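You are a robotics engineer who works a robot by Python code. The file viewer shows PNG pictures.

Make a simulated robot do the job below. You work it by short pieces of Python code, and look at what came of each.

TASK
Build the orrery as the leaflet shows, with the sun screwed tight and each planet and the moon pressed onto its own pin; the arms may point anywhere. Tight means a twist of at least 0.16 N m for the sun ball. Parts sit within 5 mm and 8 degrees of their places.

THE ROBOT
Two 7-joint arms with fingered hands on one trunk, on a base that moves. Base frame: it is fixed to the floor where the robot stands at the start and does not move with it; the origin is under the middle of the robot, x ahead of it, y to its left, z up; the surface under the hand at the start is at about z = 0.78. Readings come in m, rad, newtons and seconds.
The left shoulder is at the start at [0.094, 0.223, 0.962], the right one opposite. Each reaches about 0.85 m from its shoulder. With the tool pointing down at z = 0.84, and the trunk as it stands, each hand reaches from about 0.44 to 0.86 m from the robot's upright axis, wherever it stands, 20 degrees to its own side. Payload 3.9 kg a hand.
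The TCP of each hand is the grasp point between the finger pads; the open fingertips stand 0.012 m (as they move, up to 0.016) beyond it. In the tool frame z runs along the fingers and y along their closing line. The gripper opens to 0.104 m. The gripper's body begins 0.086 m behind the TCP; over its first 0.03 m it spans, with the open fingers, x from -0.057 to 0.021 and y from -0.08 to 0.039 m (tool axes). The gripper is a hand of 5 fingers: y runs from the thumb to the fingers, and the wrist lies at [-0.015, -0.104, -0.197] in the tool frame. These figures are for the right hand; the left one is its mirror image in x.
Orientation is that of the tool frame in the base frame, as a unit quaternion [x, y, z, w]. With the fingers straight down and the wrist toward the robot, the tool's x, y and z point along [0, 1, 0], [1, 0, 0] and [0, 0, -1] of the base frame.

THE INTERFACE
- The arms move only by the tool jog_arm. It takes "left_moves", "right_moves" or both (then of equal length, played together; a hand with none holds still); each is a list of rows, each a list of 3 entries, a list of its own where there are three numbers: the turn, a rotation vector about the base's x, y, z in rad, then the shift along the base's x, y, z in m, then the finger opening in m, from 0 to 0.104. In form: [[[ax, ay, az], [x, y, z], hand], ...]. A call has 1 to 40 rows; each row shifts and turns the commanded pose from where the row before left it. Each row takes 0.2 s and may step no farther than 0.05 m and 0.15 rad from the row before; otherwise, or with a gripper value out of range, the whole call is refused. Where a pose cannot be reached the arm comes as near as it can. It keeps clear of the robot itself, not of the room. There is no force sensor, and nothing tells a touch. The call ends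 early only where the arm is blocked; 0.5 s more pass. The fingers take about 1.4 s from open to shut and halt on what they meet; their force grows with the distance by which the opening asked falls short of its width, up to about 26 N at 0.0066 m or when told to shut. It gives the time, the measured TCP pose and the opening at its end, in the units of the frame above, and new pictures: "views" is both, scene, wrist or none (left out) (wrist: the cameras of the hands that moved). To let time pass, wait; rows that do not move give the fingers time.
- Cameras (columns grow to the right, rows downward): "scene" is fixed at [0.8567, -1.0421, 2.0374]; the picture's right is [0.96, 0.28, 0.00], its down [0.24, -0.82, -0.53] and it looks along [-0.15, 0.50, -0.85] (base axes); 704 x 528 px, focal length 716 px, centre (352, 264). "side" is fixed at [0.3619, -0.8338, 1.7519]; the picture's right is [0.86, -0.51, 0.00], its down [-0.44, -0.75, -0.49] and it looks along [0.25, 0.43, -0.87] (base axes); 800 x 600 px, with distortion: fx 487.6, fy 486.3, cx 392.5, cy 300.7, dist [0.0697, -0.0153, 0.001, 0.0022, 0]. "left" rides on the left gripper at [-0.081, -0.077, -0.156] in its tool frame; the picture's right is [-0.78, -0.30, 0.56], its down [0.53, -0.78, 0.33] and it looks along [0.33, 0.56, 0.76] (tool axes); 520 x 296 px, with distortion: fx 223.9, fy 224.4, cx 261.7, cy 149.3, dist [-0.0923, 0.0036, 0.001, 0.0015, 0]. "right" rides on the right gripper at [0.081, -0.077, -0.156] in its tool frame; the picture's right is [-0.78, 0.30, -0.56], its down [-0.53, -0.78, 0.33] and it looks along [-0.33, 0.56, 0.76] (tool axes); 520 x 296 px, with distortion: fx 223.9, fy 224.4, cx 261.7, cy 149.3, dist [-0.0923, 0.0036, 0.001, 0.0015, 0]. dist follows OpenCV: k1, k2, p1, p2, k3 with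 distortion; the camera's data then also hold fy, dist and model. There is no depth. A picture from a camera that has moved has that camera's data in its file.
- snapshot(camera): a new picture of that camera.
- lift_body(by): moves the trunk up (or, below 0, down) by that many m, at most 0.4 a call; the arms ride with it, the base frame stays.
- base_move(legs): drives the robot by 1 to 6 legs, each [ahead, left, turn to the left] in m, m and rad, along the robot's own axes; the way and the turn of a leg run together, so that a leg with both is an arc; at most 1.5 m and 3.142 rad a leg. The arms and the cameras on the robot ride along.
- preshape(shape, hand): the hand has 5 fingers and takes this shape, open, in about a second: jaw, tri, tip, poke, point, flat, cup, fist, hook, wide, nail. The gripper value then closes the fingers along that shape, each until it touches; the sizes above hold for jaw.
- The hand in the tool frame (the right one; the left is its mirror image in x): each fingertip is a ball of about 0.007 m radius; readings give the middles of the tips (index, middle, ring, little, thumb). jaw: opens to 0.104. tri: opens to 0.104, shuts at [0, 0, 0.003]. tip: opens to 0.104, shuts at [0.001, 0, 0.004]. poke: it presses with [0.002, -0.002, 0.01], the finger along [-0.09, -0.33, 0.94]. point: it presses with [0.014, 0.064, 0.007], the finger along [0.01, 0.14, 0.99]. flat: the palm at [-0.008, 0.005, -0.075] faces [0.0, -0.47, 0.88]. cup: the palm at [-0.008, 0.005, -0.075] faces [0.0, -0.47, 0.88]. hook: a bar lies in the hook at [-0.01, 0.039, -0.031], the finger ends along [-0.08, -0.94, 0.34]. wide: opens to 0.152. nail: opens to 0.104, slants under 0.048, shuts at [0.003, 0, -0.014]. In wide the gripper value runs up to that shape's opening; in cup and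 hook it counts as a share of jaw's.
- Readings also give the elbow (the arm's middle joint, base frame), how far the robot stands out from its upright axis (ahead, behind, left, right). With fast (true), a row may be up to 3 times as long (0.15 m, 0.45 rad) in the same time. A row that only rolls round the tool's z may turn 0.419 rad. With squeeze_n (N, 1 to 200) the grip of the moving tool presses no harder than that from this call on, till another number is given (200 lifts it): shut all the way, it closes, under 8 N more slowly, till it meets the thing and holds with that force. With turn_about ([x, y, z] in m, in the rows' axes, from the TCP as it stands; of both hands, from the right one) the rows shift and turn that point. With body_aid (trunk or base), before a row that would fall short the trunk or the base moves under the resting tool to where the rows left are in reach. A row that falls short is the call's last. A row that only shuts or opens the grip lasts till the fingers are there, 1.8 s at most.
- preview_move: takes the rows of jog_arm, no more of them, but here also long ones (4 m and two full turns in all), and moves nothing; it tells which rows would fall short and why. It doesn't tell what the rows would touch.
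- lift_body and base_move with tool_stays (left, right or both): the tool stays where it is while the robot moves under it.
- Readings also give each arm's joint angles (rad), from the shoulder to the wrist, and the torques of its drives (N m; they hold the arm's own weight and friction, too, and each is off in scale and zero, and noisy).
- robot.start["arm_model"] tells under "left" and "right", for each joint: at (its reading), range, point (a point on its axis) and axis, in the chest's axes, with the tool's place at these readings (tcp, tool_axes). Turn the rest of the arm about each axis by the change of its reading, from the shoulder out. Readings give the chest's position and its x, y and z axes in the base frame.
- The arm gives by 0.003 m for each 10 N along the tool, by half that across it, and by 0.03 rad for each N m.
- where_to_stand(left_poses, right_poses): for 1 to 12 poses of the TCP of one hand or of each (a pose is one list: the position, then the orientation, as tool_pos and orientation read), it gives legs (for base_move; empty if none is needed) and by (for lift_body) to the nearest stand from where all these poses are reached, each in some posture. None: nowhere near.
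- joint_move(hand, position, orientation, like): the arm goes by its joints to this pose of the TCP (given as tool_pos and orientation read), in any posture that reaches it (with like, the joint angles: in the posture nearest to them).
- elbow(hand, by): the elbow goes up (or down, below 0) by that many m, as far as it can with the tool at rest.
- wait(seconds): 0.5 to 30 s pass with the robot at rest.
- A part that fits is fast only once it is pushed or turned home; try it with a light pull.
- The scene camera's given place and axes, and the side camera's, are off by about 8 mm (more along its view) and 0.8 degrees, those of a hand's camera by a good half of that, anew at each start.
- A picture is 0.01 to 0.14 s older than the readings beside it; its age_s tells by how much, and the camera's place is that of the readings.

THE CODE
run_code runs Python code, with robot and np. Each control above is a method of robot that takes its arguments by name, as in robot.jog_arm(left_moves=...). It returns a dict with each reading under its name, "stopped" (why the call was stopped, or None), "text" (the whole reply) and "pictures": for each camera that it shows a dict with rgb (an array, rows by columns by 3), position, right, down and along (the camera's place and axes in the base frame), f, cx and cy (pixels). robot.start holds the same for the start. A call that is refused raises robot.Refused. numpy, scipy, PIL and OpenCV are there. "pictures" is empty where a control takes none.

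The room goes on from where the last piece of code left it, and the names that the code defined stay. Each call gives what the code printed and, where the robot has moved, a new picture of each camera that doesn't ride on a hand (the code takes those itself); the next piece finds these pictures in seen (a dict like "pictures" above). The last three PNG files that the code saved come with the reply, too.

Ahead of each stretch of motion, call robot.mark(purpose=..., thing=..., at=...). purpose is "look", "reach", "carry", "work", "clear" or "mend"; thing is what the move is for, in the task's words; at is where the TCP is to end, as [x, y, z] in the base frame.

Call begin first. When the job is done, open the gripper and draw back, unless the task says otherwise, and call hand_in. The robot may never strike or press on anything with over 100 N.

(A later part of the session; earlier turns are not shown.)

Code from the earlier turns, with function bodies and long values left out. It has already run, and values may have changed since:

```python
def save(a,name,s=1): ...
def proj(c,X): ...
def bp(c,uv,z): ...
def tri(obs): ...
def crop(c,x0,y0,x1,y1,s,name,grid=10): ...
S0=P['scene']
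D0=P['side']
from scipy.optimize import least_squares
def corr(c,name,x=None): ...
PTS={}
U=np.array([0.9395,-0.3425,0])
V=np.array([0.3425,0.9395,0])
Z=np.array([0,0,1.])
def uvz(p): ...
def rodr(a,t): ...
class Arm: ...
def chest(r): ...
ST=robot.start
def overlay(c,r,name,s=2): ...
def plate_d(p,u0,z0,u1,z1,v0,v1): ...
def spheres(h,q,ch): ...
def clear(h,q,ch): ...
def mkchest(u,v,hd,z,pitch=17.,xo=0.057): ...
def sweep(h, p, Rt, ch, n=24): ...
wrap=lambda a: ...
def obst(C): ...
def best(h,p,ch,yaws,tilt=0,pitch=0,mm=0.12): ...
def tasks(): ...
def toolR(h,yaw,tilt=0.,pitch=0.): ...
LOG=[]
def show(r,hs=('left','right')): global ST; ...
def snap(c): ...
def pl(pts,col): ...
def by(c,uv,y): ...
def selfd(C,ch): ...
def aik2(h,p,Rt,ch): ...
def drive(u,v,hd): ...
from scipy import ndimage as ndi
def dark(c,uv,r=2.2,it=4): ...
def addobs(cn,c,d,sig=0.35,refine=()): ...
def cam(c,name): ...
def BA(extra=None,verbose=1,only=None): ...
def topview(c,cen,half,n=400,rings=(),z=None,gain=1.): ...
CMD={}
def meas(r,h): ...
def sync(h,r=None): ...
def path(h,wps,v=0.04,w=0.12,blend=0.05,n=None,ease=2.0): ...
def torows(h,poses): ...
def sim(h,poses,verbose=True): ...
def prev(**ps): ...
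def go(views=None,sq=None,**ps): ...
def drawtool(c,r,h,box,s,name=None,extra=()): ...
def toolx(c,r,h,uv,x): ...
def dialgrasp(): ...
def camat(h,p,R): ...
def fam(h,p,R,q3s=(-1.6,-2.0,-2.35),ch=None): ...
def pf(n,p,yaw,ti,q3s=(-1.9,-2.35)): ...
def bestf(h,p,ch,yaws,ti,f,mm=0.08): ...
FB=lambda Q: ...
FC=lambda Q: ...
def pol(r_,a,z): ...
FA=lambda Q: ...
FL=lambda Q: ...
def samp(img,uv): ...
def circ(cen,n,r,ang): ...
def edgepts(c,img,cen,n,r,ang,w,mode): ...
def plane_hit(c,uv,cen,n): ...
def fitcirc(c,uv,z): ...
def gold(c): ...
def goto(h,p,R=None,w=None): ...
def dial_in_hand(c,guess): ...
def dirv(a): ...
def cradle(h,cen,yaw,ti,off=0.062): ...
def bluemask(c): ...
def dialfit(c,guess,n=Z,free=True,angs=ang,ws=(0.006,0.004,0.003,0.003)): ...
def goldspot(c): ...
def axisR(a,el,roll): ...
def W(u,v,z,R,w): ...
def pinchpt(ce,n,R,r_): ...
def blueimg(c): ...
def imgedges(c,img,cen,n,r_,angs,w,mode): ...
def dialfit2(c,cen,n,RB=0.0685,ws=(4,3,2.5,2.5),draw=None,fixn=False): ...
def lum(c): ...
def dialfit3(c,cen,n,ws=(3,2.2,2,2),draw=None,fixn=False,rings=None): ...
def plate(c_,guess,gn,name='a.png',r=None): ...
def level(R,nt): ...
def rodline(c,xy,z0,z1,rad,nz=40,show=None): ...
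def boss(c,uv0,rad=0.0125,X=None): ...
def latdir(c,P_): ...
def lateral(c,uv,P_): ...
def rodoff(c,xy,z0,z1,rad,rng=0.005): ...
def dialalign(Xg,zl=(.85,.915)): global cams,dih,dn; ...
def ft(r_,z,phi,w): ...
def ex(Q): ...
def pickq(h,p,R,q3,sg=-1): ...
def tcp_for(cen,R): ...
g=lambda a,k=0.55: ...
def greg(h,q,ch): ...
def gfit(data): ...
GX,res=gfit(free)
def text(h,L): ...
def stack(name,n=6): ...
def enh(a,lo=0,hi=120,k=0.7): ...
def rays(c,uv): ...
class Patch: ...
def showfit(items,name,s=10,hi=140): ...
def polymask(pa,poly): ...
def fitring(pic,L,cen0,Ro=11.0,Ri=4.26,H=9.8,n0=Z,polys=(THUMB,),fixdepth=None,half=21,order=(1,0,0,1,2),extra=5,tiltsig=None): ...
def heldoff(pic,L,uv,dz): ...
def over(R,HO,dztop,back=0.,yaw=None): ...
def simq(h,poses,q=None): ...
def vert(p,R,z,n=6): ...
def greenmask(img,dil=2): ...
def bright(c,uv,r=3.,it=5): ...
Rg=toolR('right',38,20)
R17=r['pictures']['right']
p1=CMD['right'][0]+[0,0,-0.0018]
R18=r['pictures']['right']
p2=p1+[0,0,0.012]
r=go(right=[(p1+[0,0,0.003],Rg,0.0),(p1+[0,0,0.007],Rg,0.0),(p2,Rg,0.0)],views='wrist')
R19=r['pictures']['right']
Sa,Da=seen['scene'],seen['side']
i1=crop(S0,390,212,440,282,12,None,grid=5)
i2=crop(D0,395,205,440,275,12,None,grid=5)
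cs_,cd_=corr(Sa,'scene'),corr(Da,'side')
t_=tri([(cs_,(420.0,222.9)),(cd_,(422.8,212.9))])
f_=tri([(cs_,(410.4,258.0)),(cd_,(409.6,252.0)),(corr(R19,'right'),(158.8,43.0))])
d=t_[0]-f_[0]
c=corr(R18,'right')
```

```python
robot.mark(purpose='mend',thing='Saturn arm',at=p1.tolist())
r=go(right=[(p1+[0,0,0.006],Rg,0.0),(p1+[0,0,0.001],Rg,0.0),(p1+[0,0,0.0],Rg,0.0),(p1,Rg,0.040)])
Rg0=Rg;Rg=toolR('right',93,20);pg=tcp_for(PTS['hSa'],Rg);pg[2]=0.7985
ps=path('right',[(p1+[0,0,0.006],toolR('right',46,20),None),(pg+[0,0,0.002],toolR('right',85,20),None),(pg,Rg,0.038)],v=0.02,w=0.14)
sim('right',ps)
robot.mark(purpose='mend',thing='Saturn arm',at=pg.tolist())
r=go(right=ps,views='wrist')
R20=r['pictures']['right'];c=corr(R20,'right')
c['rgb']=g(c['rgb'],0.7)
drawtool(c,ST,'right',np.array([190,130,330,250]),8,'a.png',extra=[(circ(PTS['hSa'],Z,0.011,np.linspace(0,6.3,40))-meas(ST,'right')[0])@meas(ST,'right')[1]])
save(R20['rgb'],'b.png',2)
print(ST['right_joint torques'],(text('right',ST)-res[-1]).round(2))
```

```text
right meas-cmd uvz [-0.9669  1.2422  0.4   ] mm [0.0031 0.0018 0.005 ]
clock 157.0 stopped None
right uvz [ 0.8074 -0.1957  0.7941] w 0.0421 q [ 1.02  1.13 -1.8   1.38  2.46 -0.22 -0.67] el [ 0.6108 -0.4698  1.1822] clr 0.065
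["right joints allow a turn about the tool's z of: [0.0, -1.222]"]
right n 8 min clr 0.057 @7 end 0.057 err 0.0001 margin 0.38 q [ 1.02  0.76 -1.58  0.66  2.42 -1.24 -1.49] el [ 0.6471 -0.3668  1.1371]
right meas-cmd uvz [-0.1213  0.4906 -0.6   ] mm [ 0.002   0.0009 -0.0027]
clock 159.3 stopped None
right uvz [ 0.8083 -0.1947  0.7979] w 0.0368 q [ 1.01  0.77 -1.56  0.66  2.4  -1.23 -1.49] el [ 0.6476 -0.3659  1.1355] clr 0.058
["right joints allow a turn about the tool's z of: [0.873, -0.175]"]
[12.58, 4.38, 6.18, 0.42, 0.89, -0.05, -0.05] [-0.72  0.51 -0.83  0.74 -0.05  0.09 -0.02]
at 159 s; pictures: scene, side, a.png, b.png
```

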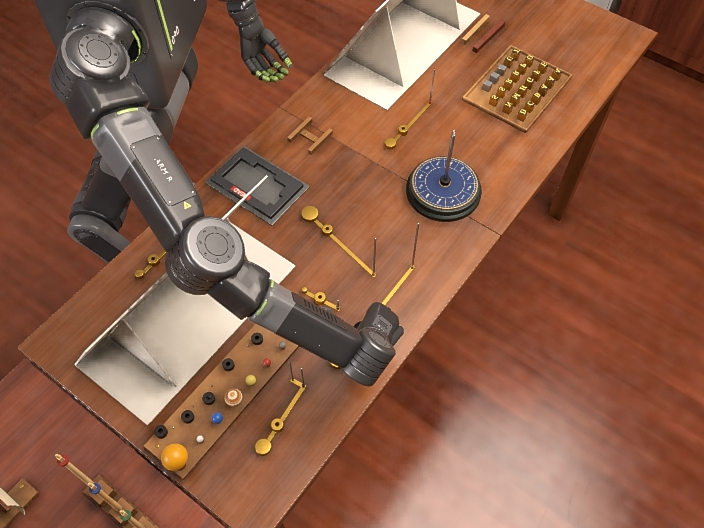

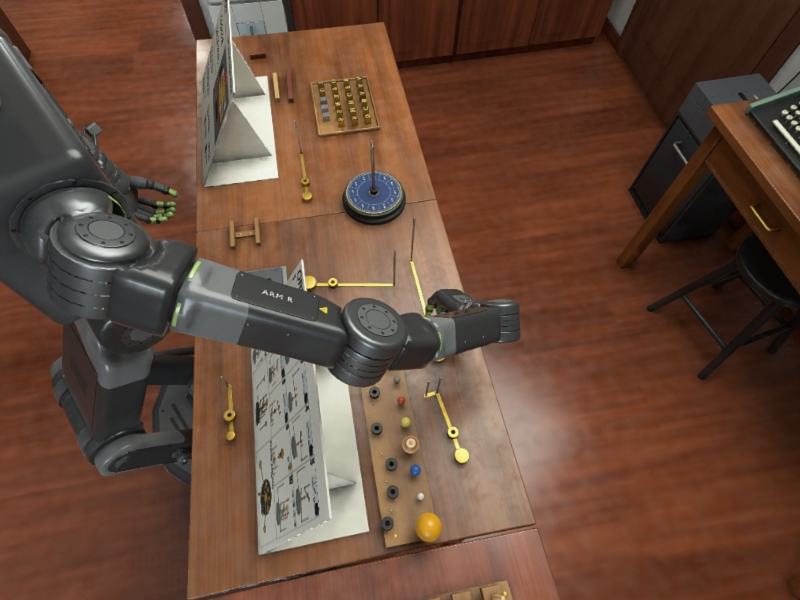

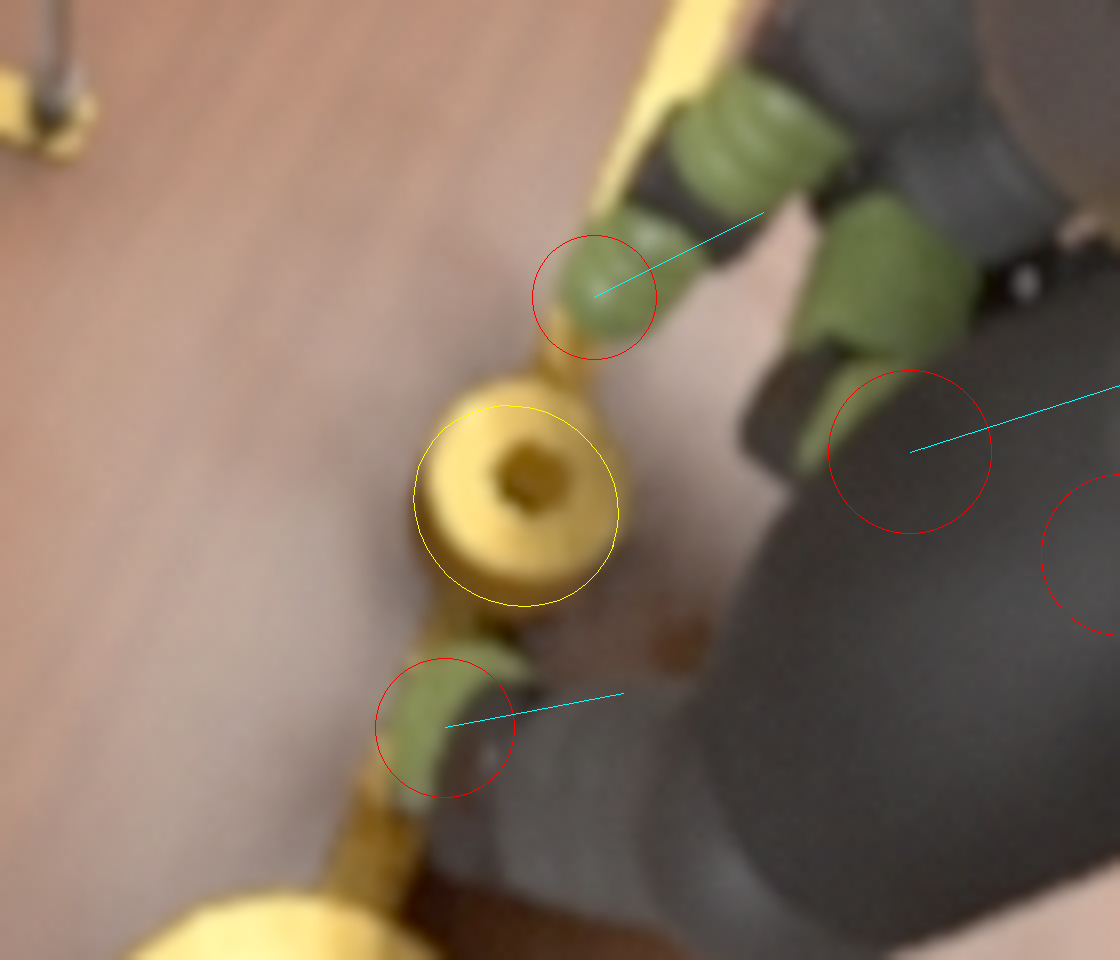

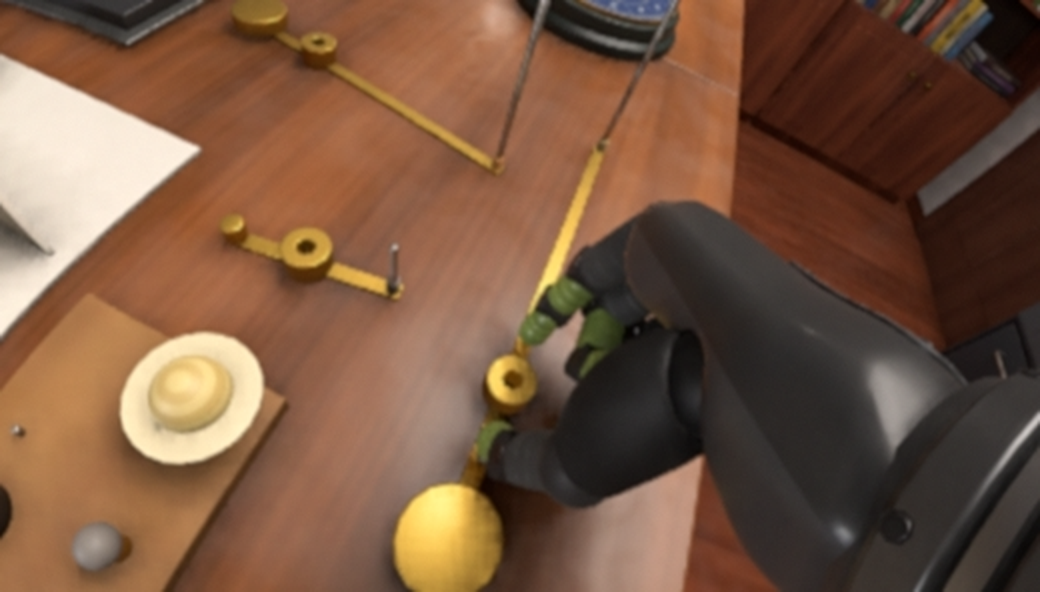

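```python
c=corr(R20,'right')
f_=bp(c,(301,72.5),0.7823);h_=bp(c,(256.1,189.2),0.7927);w_=bp(c,(224,270.5),0.790)
ang=lambda d:np.degrees(np.arctan2(d@V,d@U))
print(uvz(f_),uvz(h_),uvz(w_),ang(f_-h_),ang(h_-w_),np.linalg.norm((h_-w_)[:2]))
def centred(pic,L,uv,ztop):
    """level shift of the hand that centres a ring whose top hole is seen at uv"""
    c=corr(pic,'right');p,R=meas(L,'right');e=bp(c,uv,ztop)-bp(c,(256.8,189.3),p[2]-0.0043);e[2]=0;return e
e=centred(R20,ST,(256.1,189.2),0.7927);print(uvz(e)*1000)
yb=ang(f_-h_)
Rg=toolR('right',yb-1.5,20);p1=CMD['right'][0]+e*0.7;p1[2]=0.7952
robot.mark(purpose='reach',thing='Saturn arm',at=p1.tolist())
r=go(right=[(p1,Rg,0.032),(p1,Rg,0.0)],views='wrist',sq=16)
R21=r['pictures']['right'];L21=ST
print(ST['right_fingertips'],(text('right',ST)-res[-1]).round(2))
p2=p1+[0,0,0.010]
robot.mark(purpose='carry',thing='Saturn arm',at=p2.tolist())
r=go(right=[(p1+[0,0,0.003],Rg,0.0),(p1+[0,0,0.007],Rg,0.0),(p2,Rg,0.0)],views='wrist')
R22=r['pictures']['right']
print(ST['right_fingertips'],(text('right',ST)-res[-1]).round(2))
save(np.hstack([np.array(crop(enh(x['rgb'].astype(float),0,255),225,150,290,230,7,None)) for x in (R20,R21,R22)]),'a.png')
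save(np.vstack([R21['rgb'],R22['rgb']]),'b.png',2)
```

```text
[ 0.8046 -0.001   0.7823] [ 0.8072 -0.1924  0.7927] [ 0.8083 -0.259   0.79  ] 90.78757906768479 90.91520777475834 0.06660240430992785
[-0.5067  0.2276  0.    ]
right meas-cmd uvz [-0.4576 -0.985   0.7   ] mm [ 0.0011  0.0008 -0.0019]
clock 161.0 stopped None
right uvz [ 0.8076 -0.196   0.7959] w 0.0167 q [ 0.99  0.8  -1.55  0.72  2.41 -1.17 -1.44] el [ 0.6432 -0.377   1.138 ] clr 0.058
["right joints allow a turn about the tool's z of: [0.698, -0.175]"]
[[0.0012, 0.0142, 0.0044], [-0.0074, -0.0046, -0.0523], [-0.0255, -0.0074, -0.0595], [-0.0355, -0.0076, -0.0657], [0.0003, -0.0158, 0.0019]] [-0.58  0.74 -0.48  0.62 -0.06  0.08 -0.03]
right meas-cmd uvz [-0.254   0.7922 -0.4   ] mm [ 0.0011  0.0005 -0.0015]
clock 162.6 stopped None
right uvz [ 0.8078 -0.1943  0.8048] w 0.0167 q [ 1.    0.83 -1.55  0.76  2.4  -1.17 -1.41] el [ 0.6432 -0.3846  1.1455] clr 0.063
["right joints allow a turn about the tool's z of: [0.698, -0.175]"]
[[0.0019, 0.0138, 0.0042], [-0.0073, -0.0022, -0.0601], [-0.0251, -0.0037, -0.0662], [-0.0369, -0.0048, -0.0712], [0.0013, -0.0164, 0.0024]] [-0.56 -0.19  0.34  0.34  0.27 -0.13 -0.05]
at 163 s; pictures: scene, side, a.png, b.png
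```

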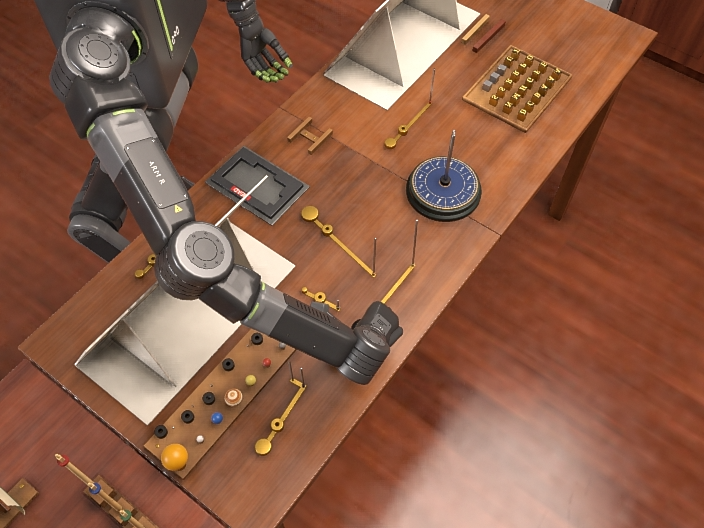

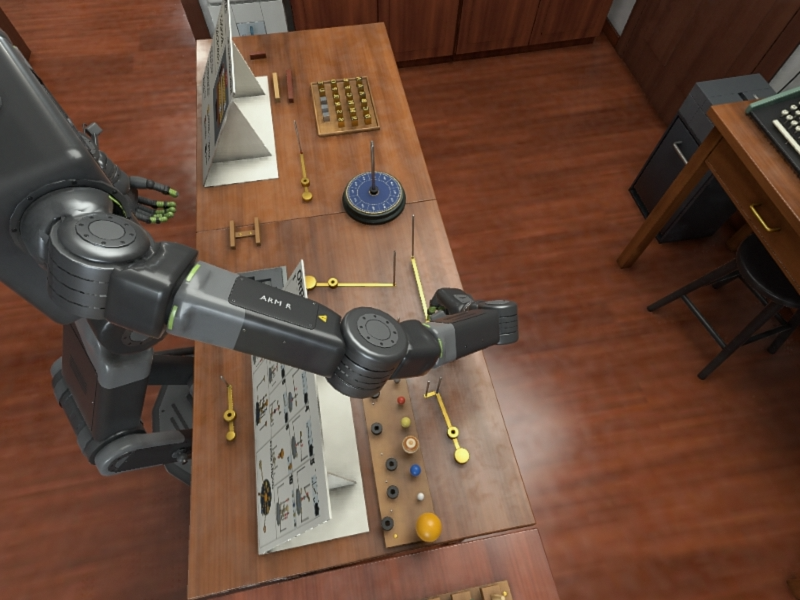

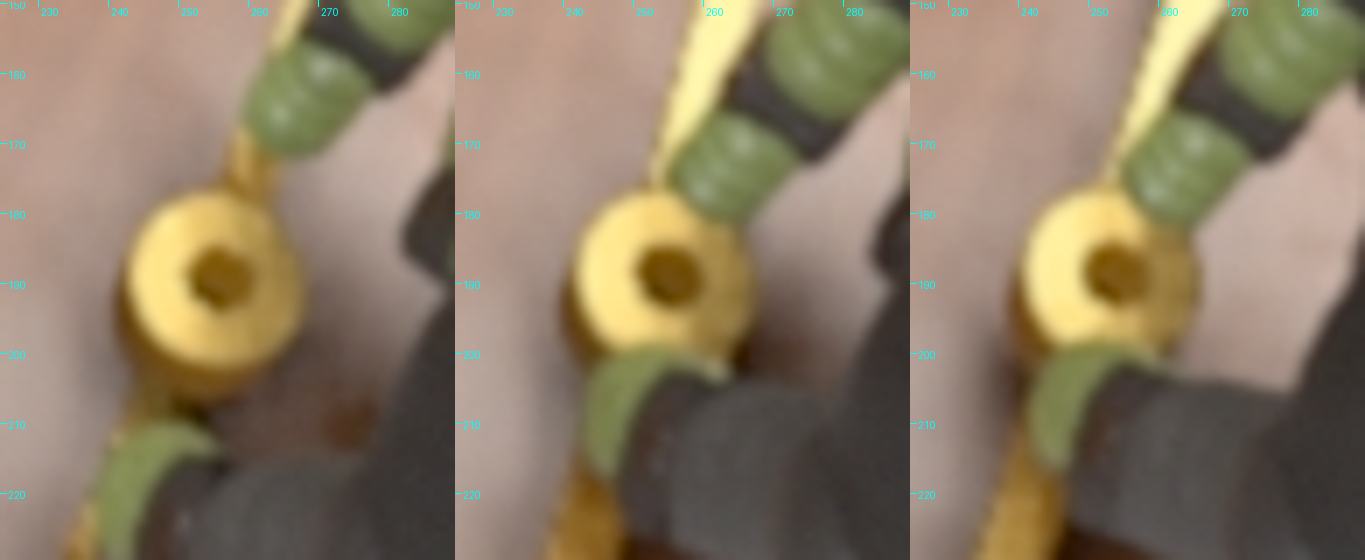

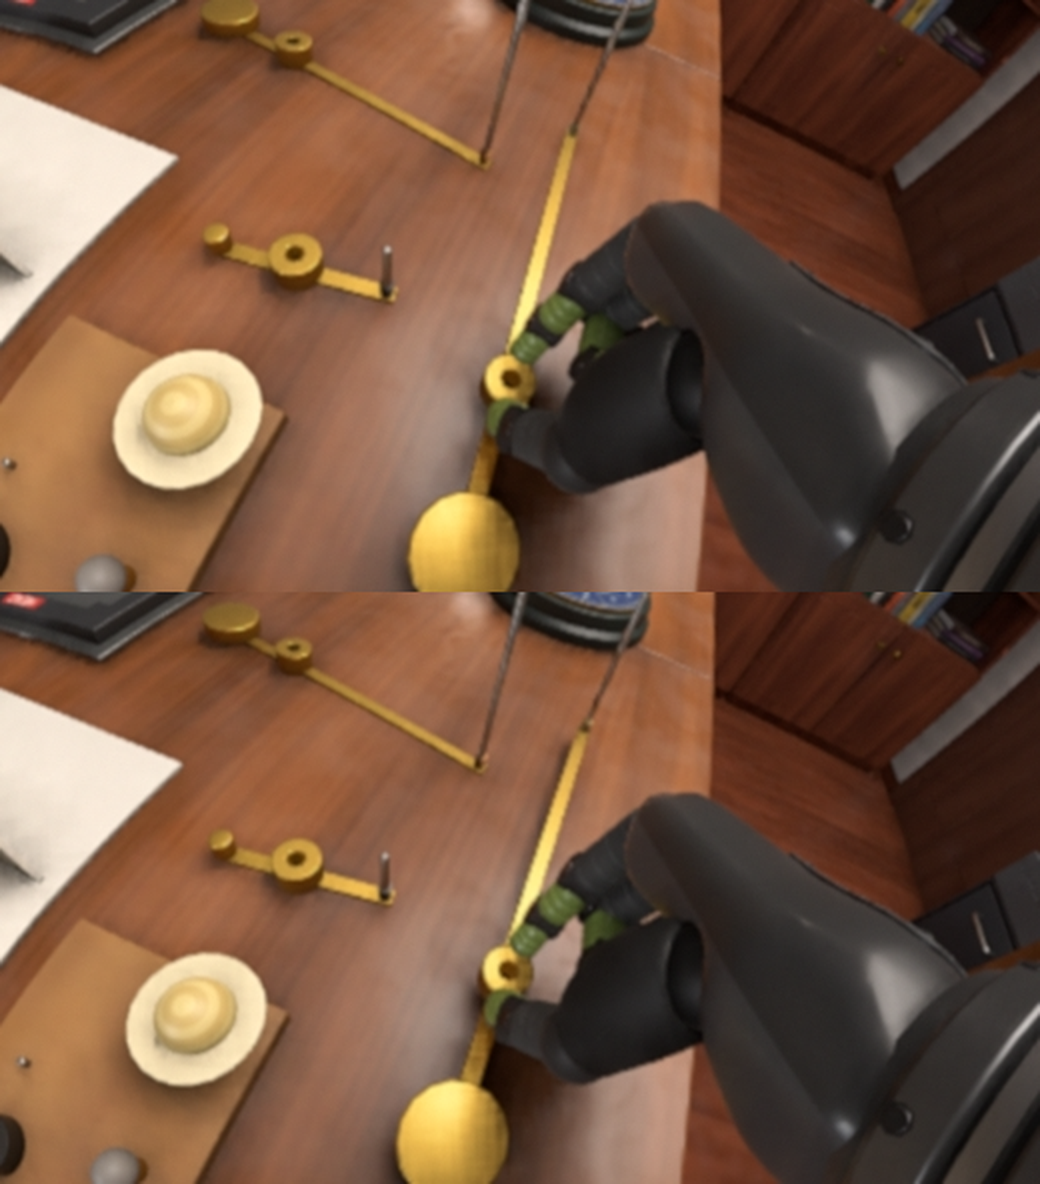

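```python
r=robot.wait(seconds=2.0);show(r,['right'])
R23=snap('right');Sa,Da=snap('scene'),snap('side')
for x in (R20,R21,R22,R23): print(dark(x,(255,188.6),6.5).round(2))
save(np.hstack([np.array(crop(enh(x['rgb'].astype(float),0,255),225,150,290,230,7,None)) for x in (R22,R23)]),'a.png')
i1=crop(Sa,390,212,440,272,14,None,grid=5);i2=crop(Da,395,205,440,265,14,None,grid=5)
save(np.hstack([np.array(i1),np.array(i2)]),'b.png')
```

```text
clock 164.6 stopped None
right uvz [ 0.8072 -0.1943  0.8043] w 0.016 q [ 1.    0.83 -1.55  0.77  2.4  -1.17 -1.41] el [ 0.6438 -0.3861  1.1442] clr 0.063
[256.93 189.69]
[256.12 189.4 ]
[255.25 189.  ]
[254.85 187.69]
at 165 s; pictures: scene, side, a.png, b.png
```

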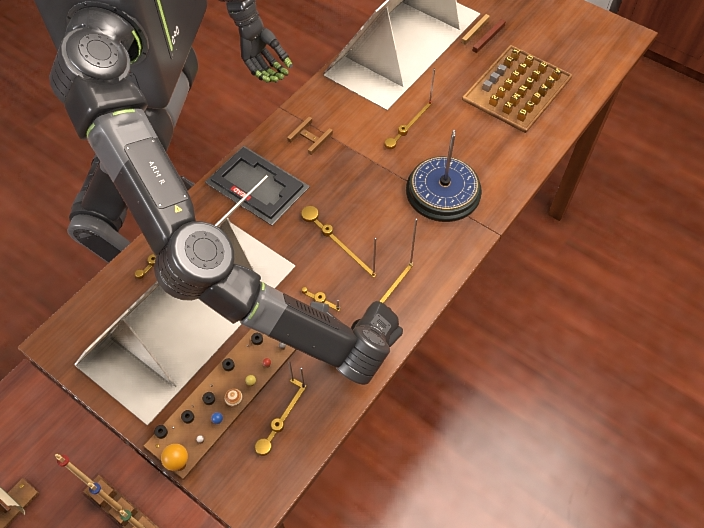

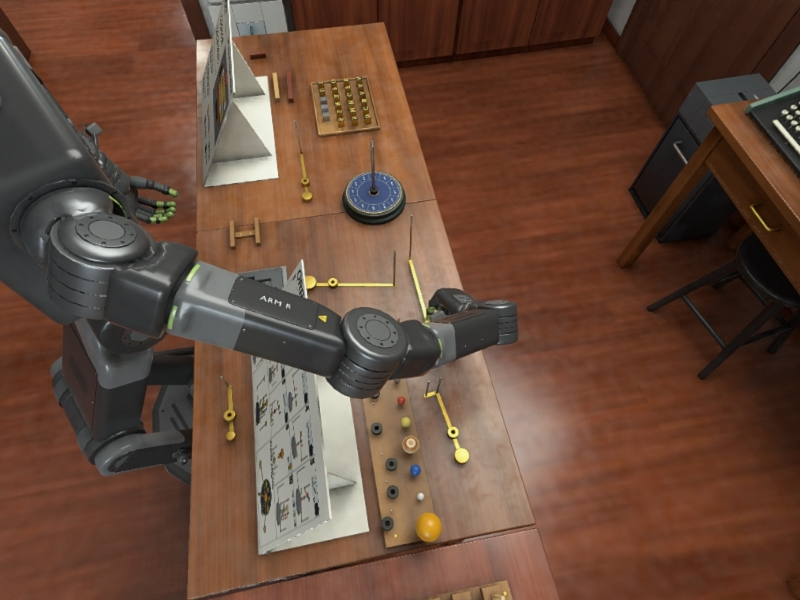

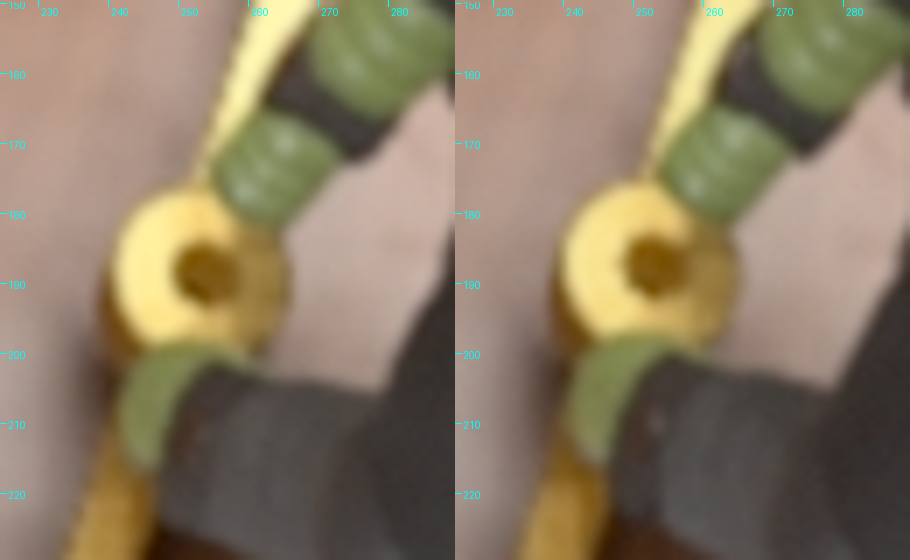

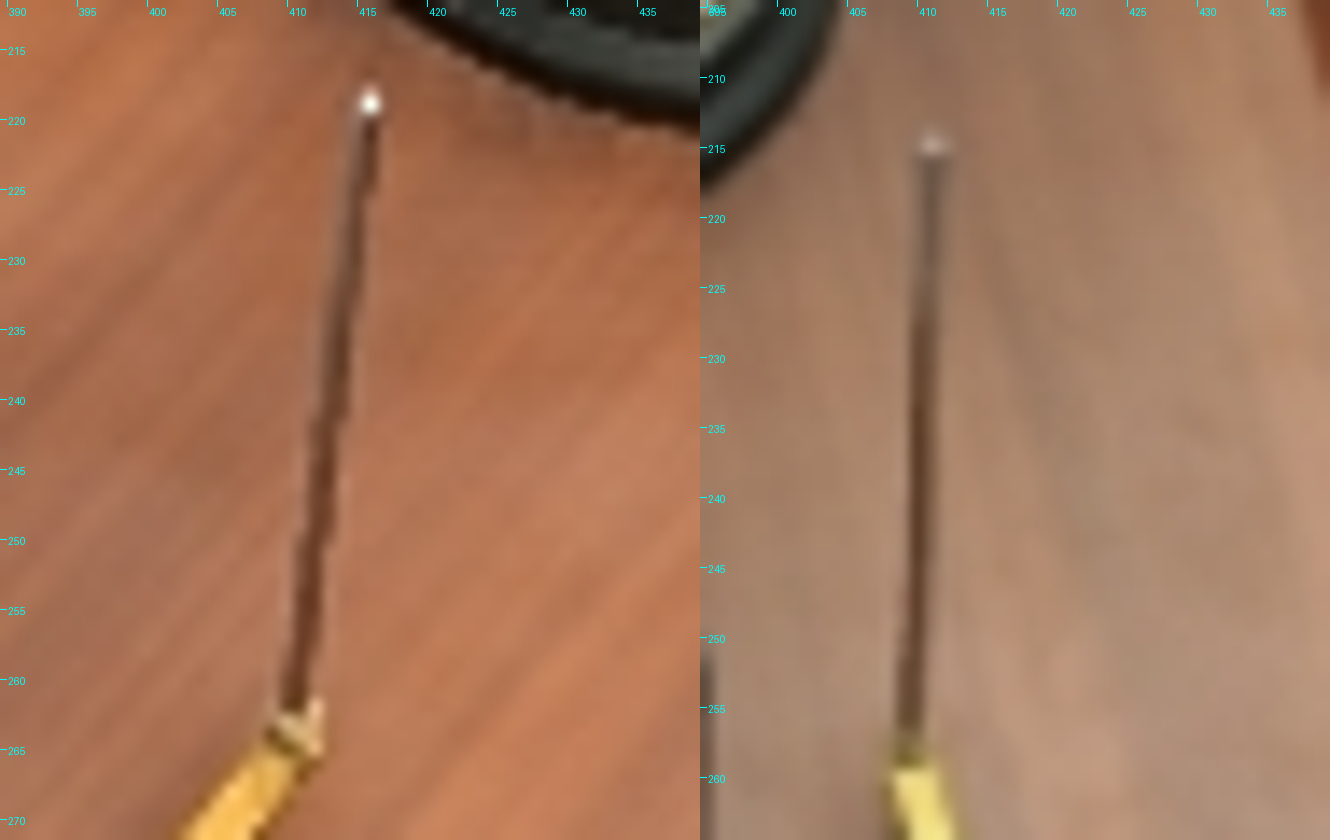

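```python
cs_,cd_=corr(Sa,'scene'),corr(Da,'side')
crop(R23['rgb'],270,0,330,90,10,'a.png')
t_=tri([(cs_,(415.9,218.8)),(cd_,(411.0,214.8))]);f_=tri([(cs_,(410.2,264.3)),(cd_,(409.3,258.6))])
print(uvz(t_[0]),t_[1:],uvz(f_[0]),f_[1:]);d=t_[0]-f_[0];print(np.linalg.norm(d),np.degrees(uvz(d)[:2]/np.linalg.norm(d)))
save(np.vstack([R22['rgb'],R23['rgb']]),'b.png',2)
print(ST['right_fingertips'])
```

```text
[ 0.7961 -0.0069  0.9469] ([array([ 0. , -0.2]), array([0.1, 0.1])],) [ 0.7979 -0.0088  0.7889] ([array([-0. ,  0.1]), array([-0. , -0.1])],)
0.15804918544902608 [-0.6619  0.6749]
[[0.0019, 0.0138, 0.0042], [-0.0073, -0.0022, -0.0601], [-0.0251, -0.0037, -0.0662], [-0.0369, -0.0048, -0.0712], [0.0021, -0.0154, 0.0021]]
at 165 s; pictures: a.png, b.png
```

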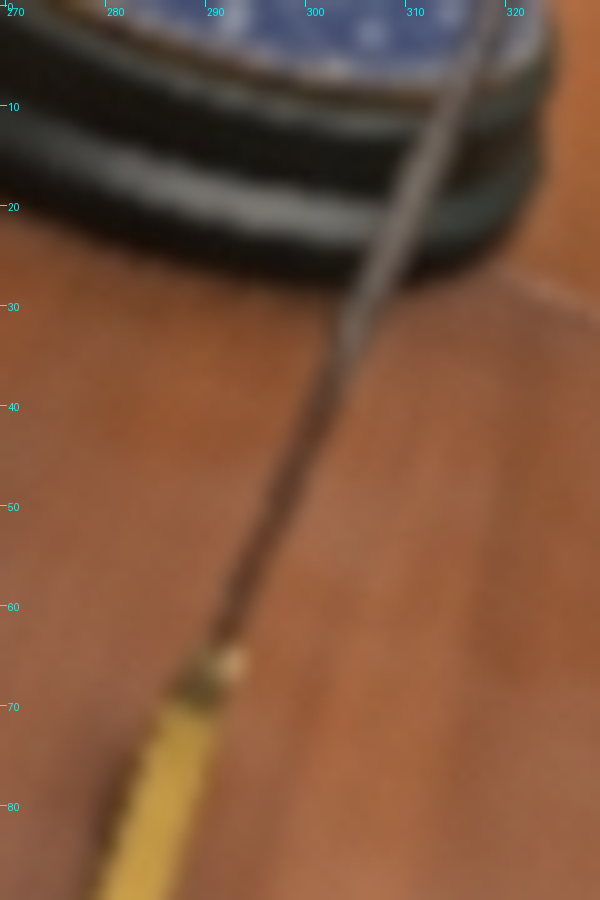

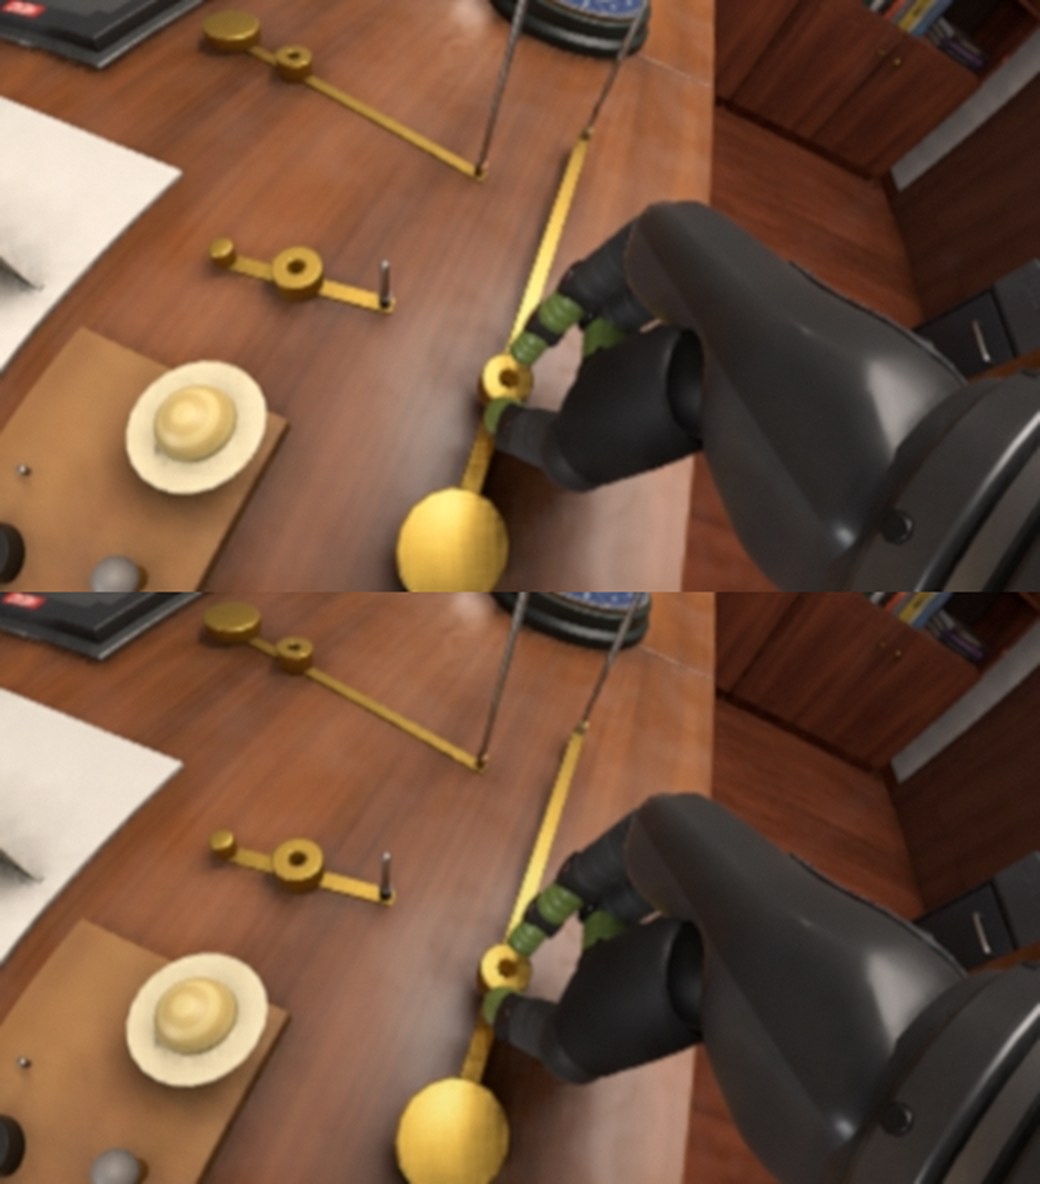

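```python
def shift(a,b,box):
    x0,y0,x1,y1=box;A=a['rgb'].astype(float);B=b['rgb'].astype(float);yy,xx=np.mgrid[y0:y1,x0:x1]
    def f(s):
        out=[]
        for k in range(3):
            v=ndi.map_coordinates(B[...,k],[yy+s[1],xx+s[0]],order=3).ravel();t=A[yy,xx,k].ravel();M=np.c_[v,np.ones(len(v))];out.append(M@np.linalg.lstsq(M,t,rcond=None)[0]-t)
        return np.concatenate(out)
    return least_squares(f,[.01,.01],diff_step=None,jac='3-point').x
r=robot.wait(seconds=2.0);show(r,['right'])
R24=snap('right')
for a,b in((R21,R22),(R22,R23),(R23,R24)):
    print('hub',shift(a,b,(246,182,260,195)).round(2),'index',shift(a,b,(264,152,280,172)).round(2),'thumb',shift(a,b,(244,203,256,218)).round(2),'cw',shift(a,b,(196,240,226,270)).round(2),'foot',shift(a,b,(282,50,302,80)).round(2))
```

```text
clock 166.6 stopped None
right uvz [ 0.8072 -0.1943  0.8043] w 0.0155 q [ 1.    0.83 -1.55  0.77  2.4  -1.17 -1.41] el [ 0.6438 -0.3861  1.1442] clr 0.063
hub [-1.17 -0.29] index [-0.18 -0.13] thumb [-0.69 -0.93] cw [-5.95 -2.01] foot [-1.81  3.38]
hub [-0.66 -1.11] index [-1.02 -0.93] thumb [-0.61 -0.89] cw [-0.12 -0.94] foot [-2.46  0.81]
hub [-1.18 -0.33] index [0.06 0.26] thumb [-1.82 -1.36] cw [-8.58 -3.21] foot [2.35 2.83]
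at 167 s; pictures: scene, side
```

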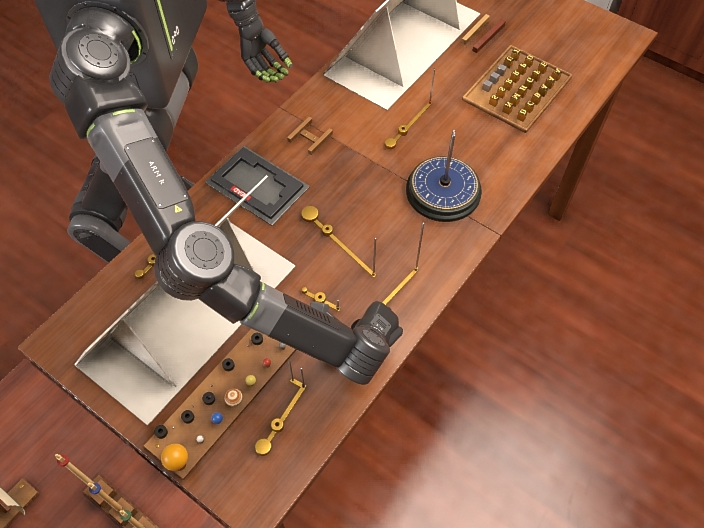

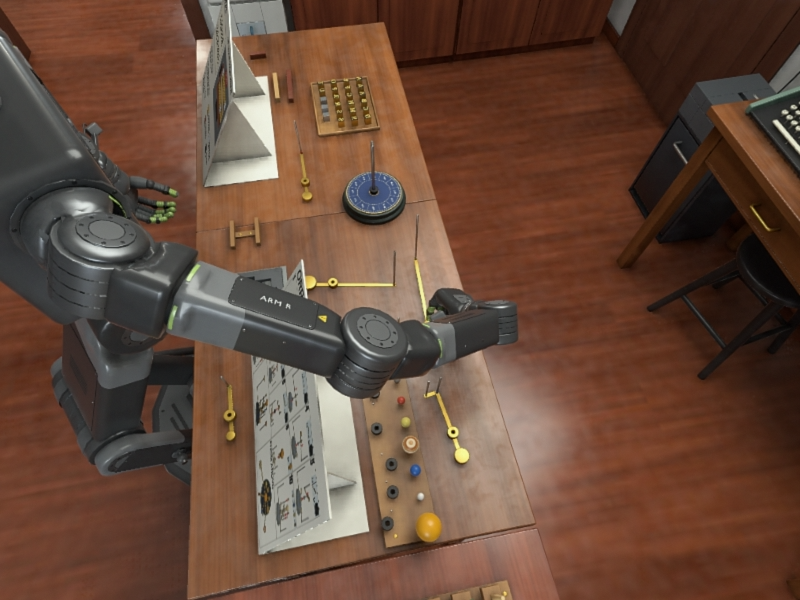

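```python
save(np.hstack([np.array(crop(enh(x['rgb'].astype(float),0,255),222,150,287,230,5,None)) for x in (R21,R22,R23,R24)]),'a.png')
save(np.vstack([R23['rgb'],R24['rgb']]),'b.png',2)
print(ST['right_fingertips'])
for L in LOG[-14:]: print(L['clock'],L['right_width'],L['right_fingertips'][0],L['right_fingertips'][4],L['right_fingertips'][1])
```

```text
[[0.0019, 0.0138, 0.0042], [-0.0073, -0.0022, -0.0601], [-0.0251, -0.0037, -0.0662], [-0.0369, -0.0048, -0.0712], [0.0042, -0.0162, 0.0024]]
140.4 0.02 [0.001, 0.0148, 0.0041] [0.0006, -0.0161, 0.0014] [-0.0082, -0.0024, -0.0592]
141.8 0.0201 [0.001, 0.0148, 0.0041] [0.0006, -0.0161, 0.0014] [-0.0082, -0.0024, -0.0592]
143.4 0.0202 [0.0006, 0.0161, 0.0044] [-0.0001, -0.0146, 0.0023] [-0.0082, -0.0024, -0.0592]
145.1 0.0188 [-0.0009, 0.0158, 0.0041] [0.0001, -0.0153, 0.0026] [-0.0082, -0.0024, -0.0592]
147.0 0.0411 [-0.0001, 0.0274, 0.0037] [0.0003, -0.0275, 0.0027] [-0.0081, -0.0032, -0.047]
151.1 0.0398 [-0.0001, 0.0274, 0.0037] [0.0003, -0.0275, 0.0027] [-0.0081, -0.0032, -0.047]
153.8 0.0162 [0.0025, 0.0143, 0.0043] [0.0005, -0.0161, 0.0027] [-0.0078, -0.0017, -0.0582]
154.7 0.0165 [0.0025, 0.0143, 0.0043] [0.0018, -0.0168, 0.0023] [-0.0079, -0.0022, -0.0589]
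157.0 0.0421 [0.0009, 0.0264, 0.0034] [0.0002, -0.0269, 0.0027] [-0.0087, -0.004, -0.0488]
159.3 0.0368 [-0.0003, 0.025, 0.0043] [0.0001, -0.0264, 0.0033] [-0.008, -0.0036, -0.0466]
161.0 0.0167 [0.0012, 0.0142, 0.0044] [0.0003, -0.0158, 0.0019] [-0.0074, -0.0046, -0.0523]
162.6 0.0167 [0.0019, 0.0138, 0.0042] [0.0013, -0.0164, 0.0024] [-0.0073, -0.0022, -0.0601]
164.6 0.016 [0.0019, 0.0138, 0.0042] [0.0021, -0.0154, 0.0021] [-0.0073, -0.0022, -0.0601]
166.6 0.0155 [0.0019, 0.0138, 0.0042] [0.0042, -0.0162, 0.0024] [-0.0073, -0.0022, -0.0601]
at 167 s; pictures: a.png, b.png
```

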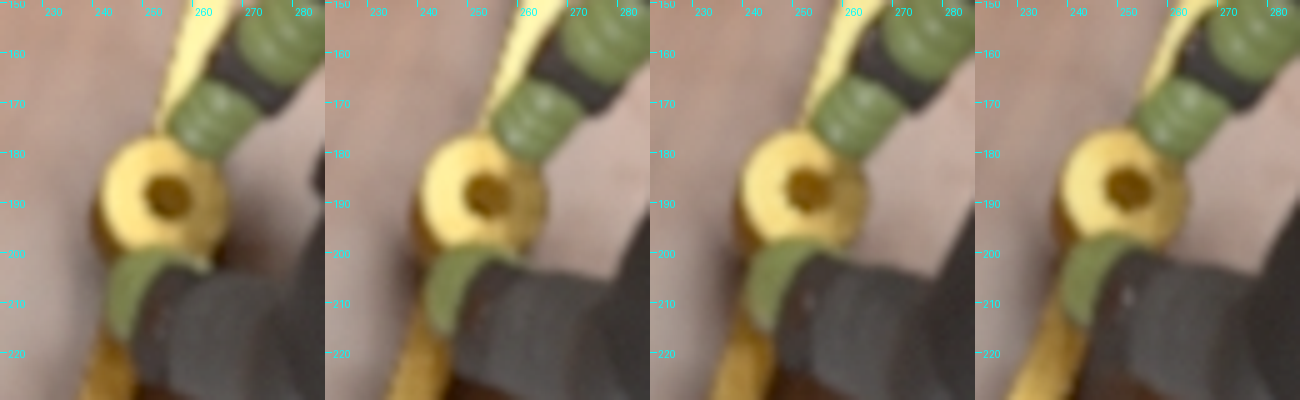

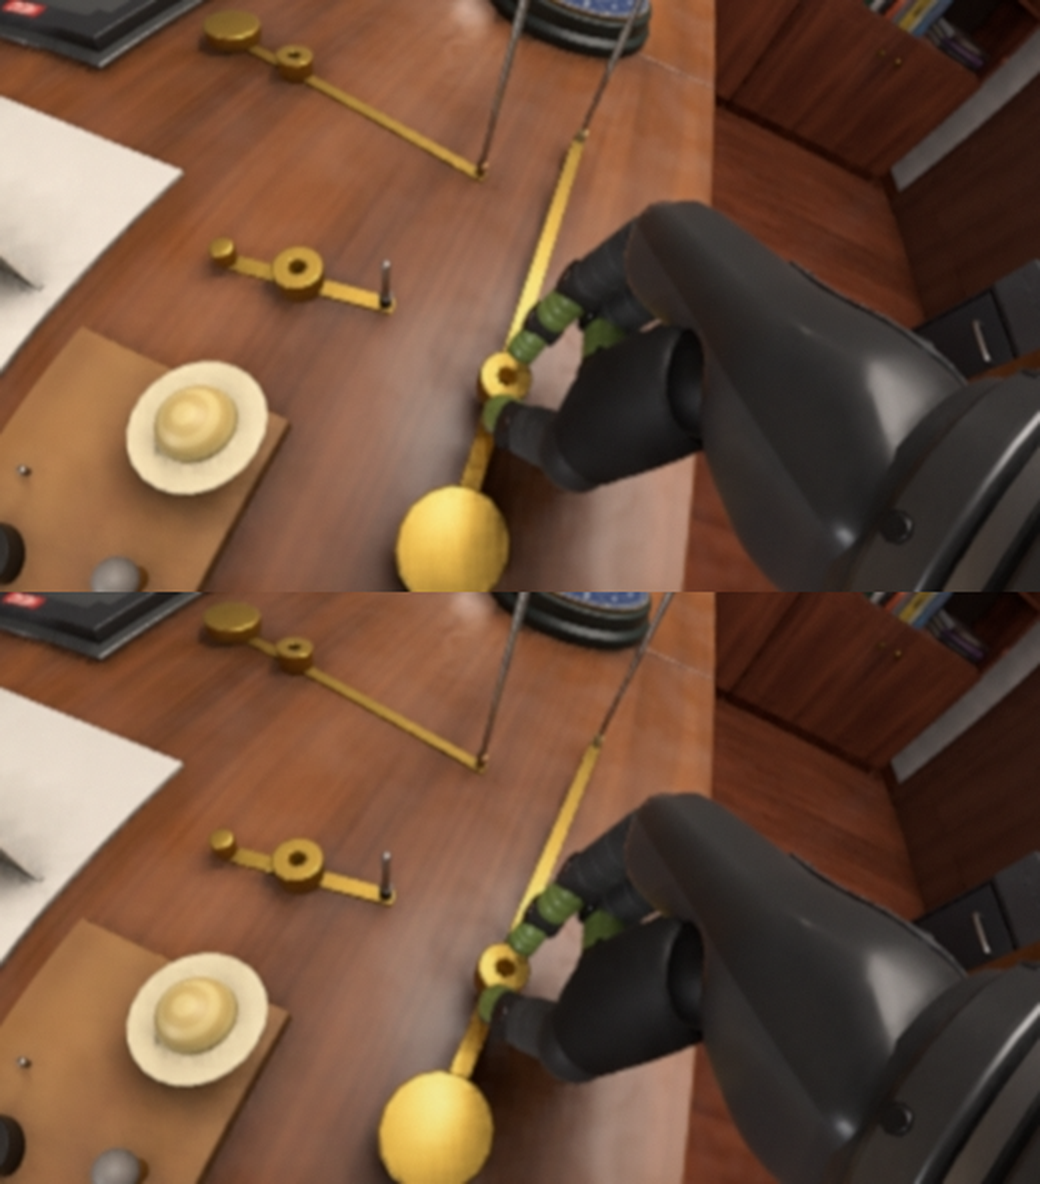

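```python
robot.mark(purpose='mend',thing='Saturn arm',at=p2.tolist())
r=go(right=[(p2,Rg,0.0)]*5,views='wrist',sq=9);R25=r['pictures']['right'];print(ST['right_fingertips'])
r=robot.wait(seconds=2.0);show(r,['right']);R26=snap('right');print(ST['right_fingertips'])
for a,b in((R24,R25),(R25,R26)):
    print('hub',shift(a,b,(246,182,260,195)).round(2),'index',shift(a,b,(264,152,280,172)).round(2),'thumb',shift(a,b,(244,203,256,218)).round(2),'cw',shift(a,b,(188,240,218,270)).round(2))
save(np.hstack([np.array(crop(enh(x['rgb'].astype(float),0,255),222,150,287,230,6,None)) for x in (R24,R25,R26)]),'a.png')
save(np.vstack([R25['rgb'],R26['rgb']]),'b.png',2)
```

```text
right meas-cmd uvz [-0.7922  0.8089 -0.9   ] mm [ 0.0011  0.0005 -0.0015]
clock 167.7 stopped None
right uvz [ 0.8072 -0.1943  0.8043] w 0.0163 q [ 1.    0.83 -1.55  0.77  2.4  -1.17 -1.41] el [ 0.6438 -0.3861  1.1442] clr 0.063
["right joints allow a turn about the tool's z of: [0.698, -0.175]"]
[[-0.0003, 0.0142, 0.0045], [-0.0073, -0.0022, -0.0601], [-0.0251, -0.0037, -0.0662], [-0.0369, -0.0048, -0.0712], [0.0014, -0.0159, 0.0021]]
clock 169.7 stopped None
right uvz [ 0.8072 -0.1943  0.8043] w 0.017 q [ 1.    0.83 -1.55  0.77  2.4  -1.17 -1.41] el [ 0.6438 -0.3861  1.1442] clr 0.063
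[[-0.0003, 0.0142, 0.0045], [-0.0073, -0.0022, -0.0601], [-0.0251, -0.0037, -0.0662], [-0.0369, -0.0048, -0.0712], [0.0007, -0.0164, 0.0029]]
hub [1.45 1.53] index [1.85 1.12] thumb [0.91 2.13] cw [0.8  0.81]
hub [0.27 0.23] index [-0.11  0.04] thumb [0.58 0.49] cw [3.02 1.56]
at 170 s; pictures: scene, side, a.png, b.png
```

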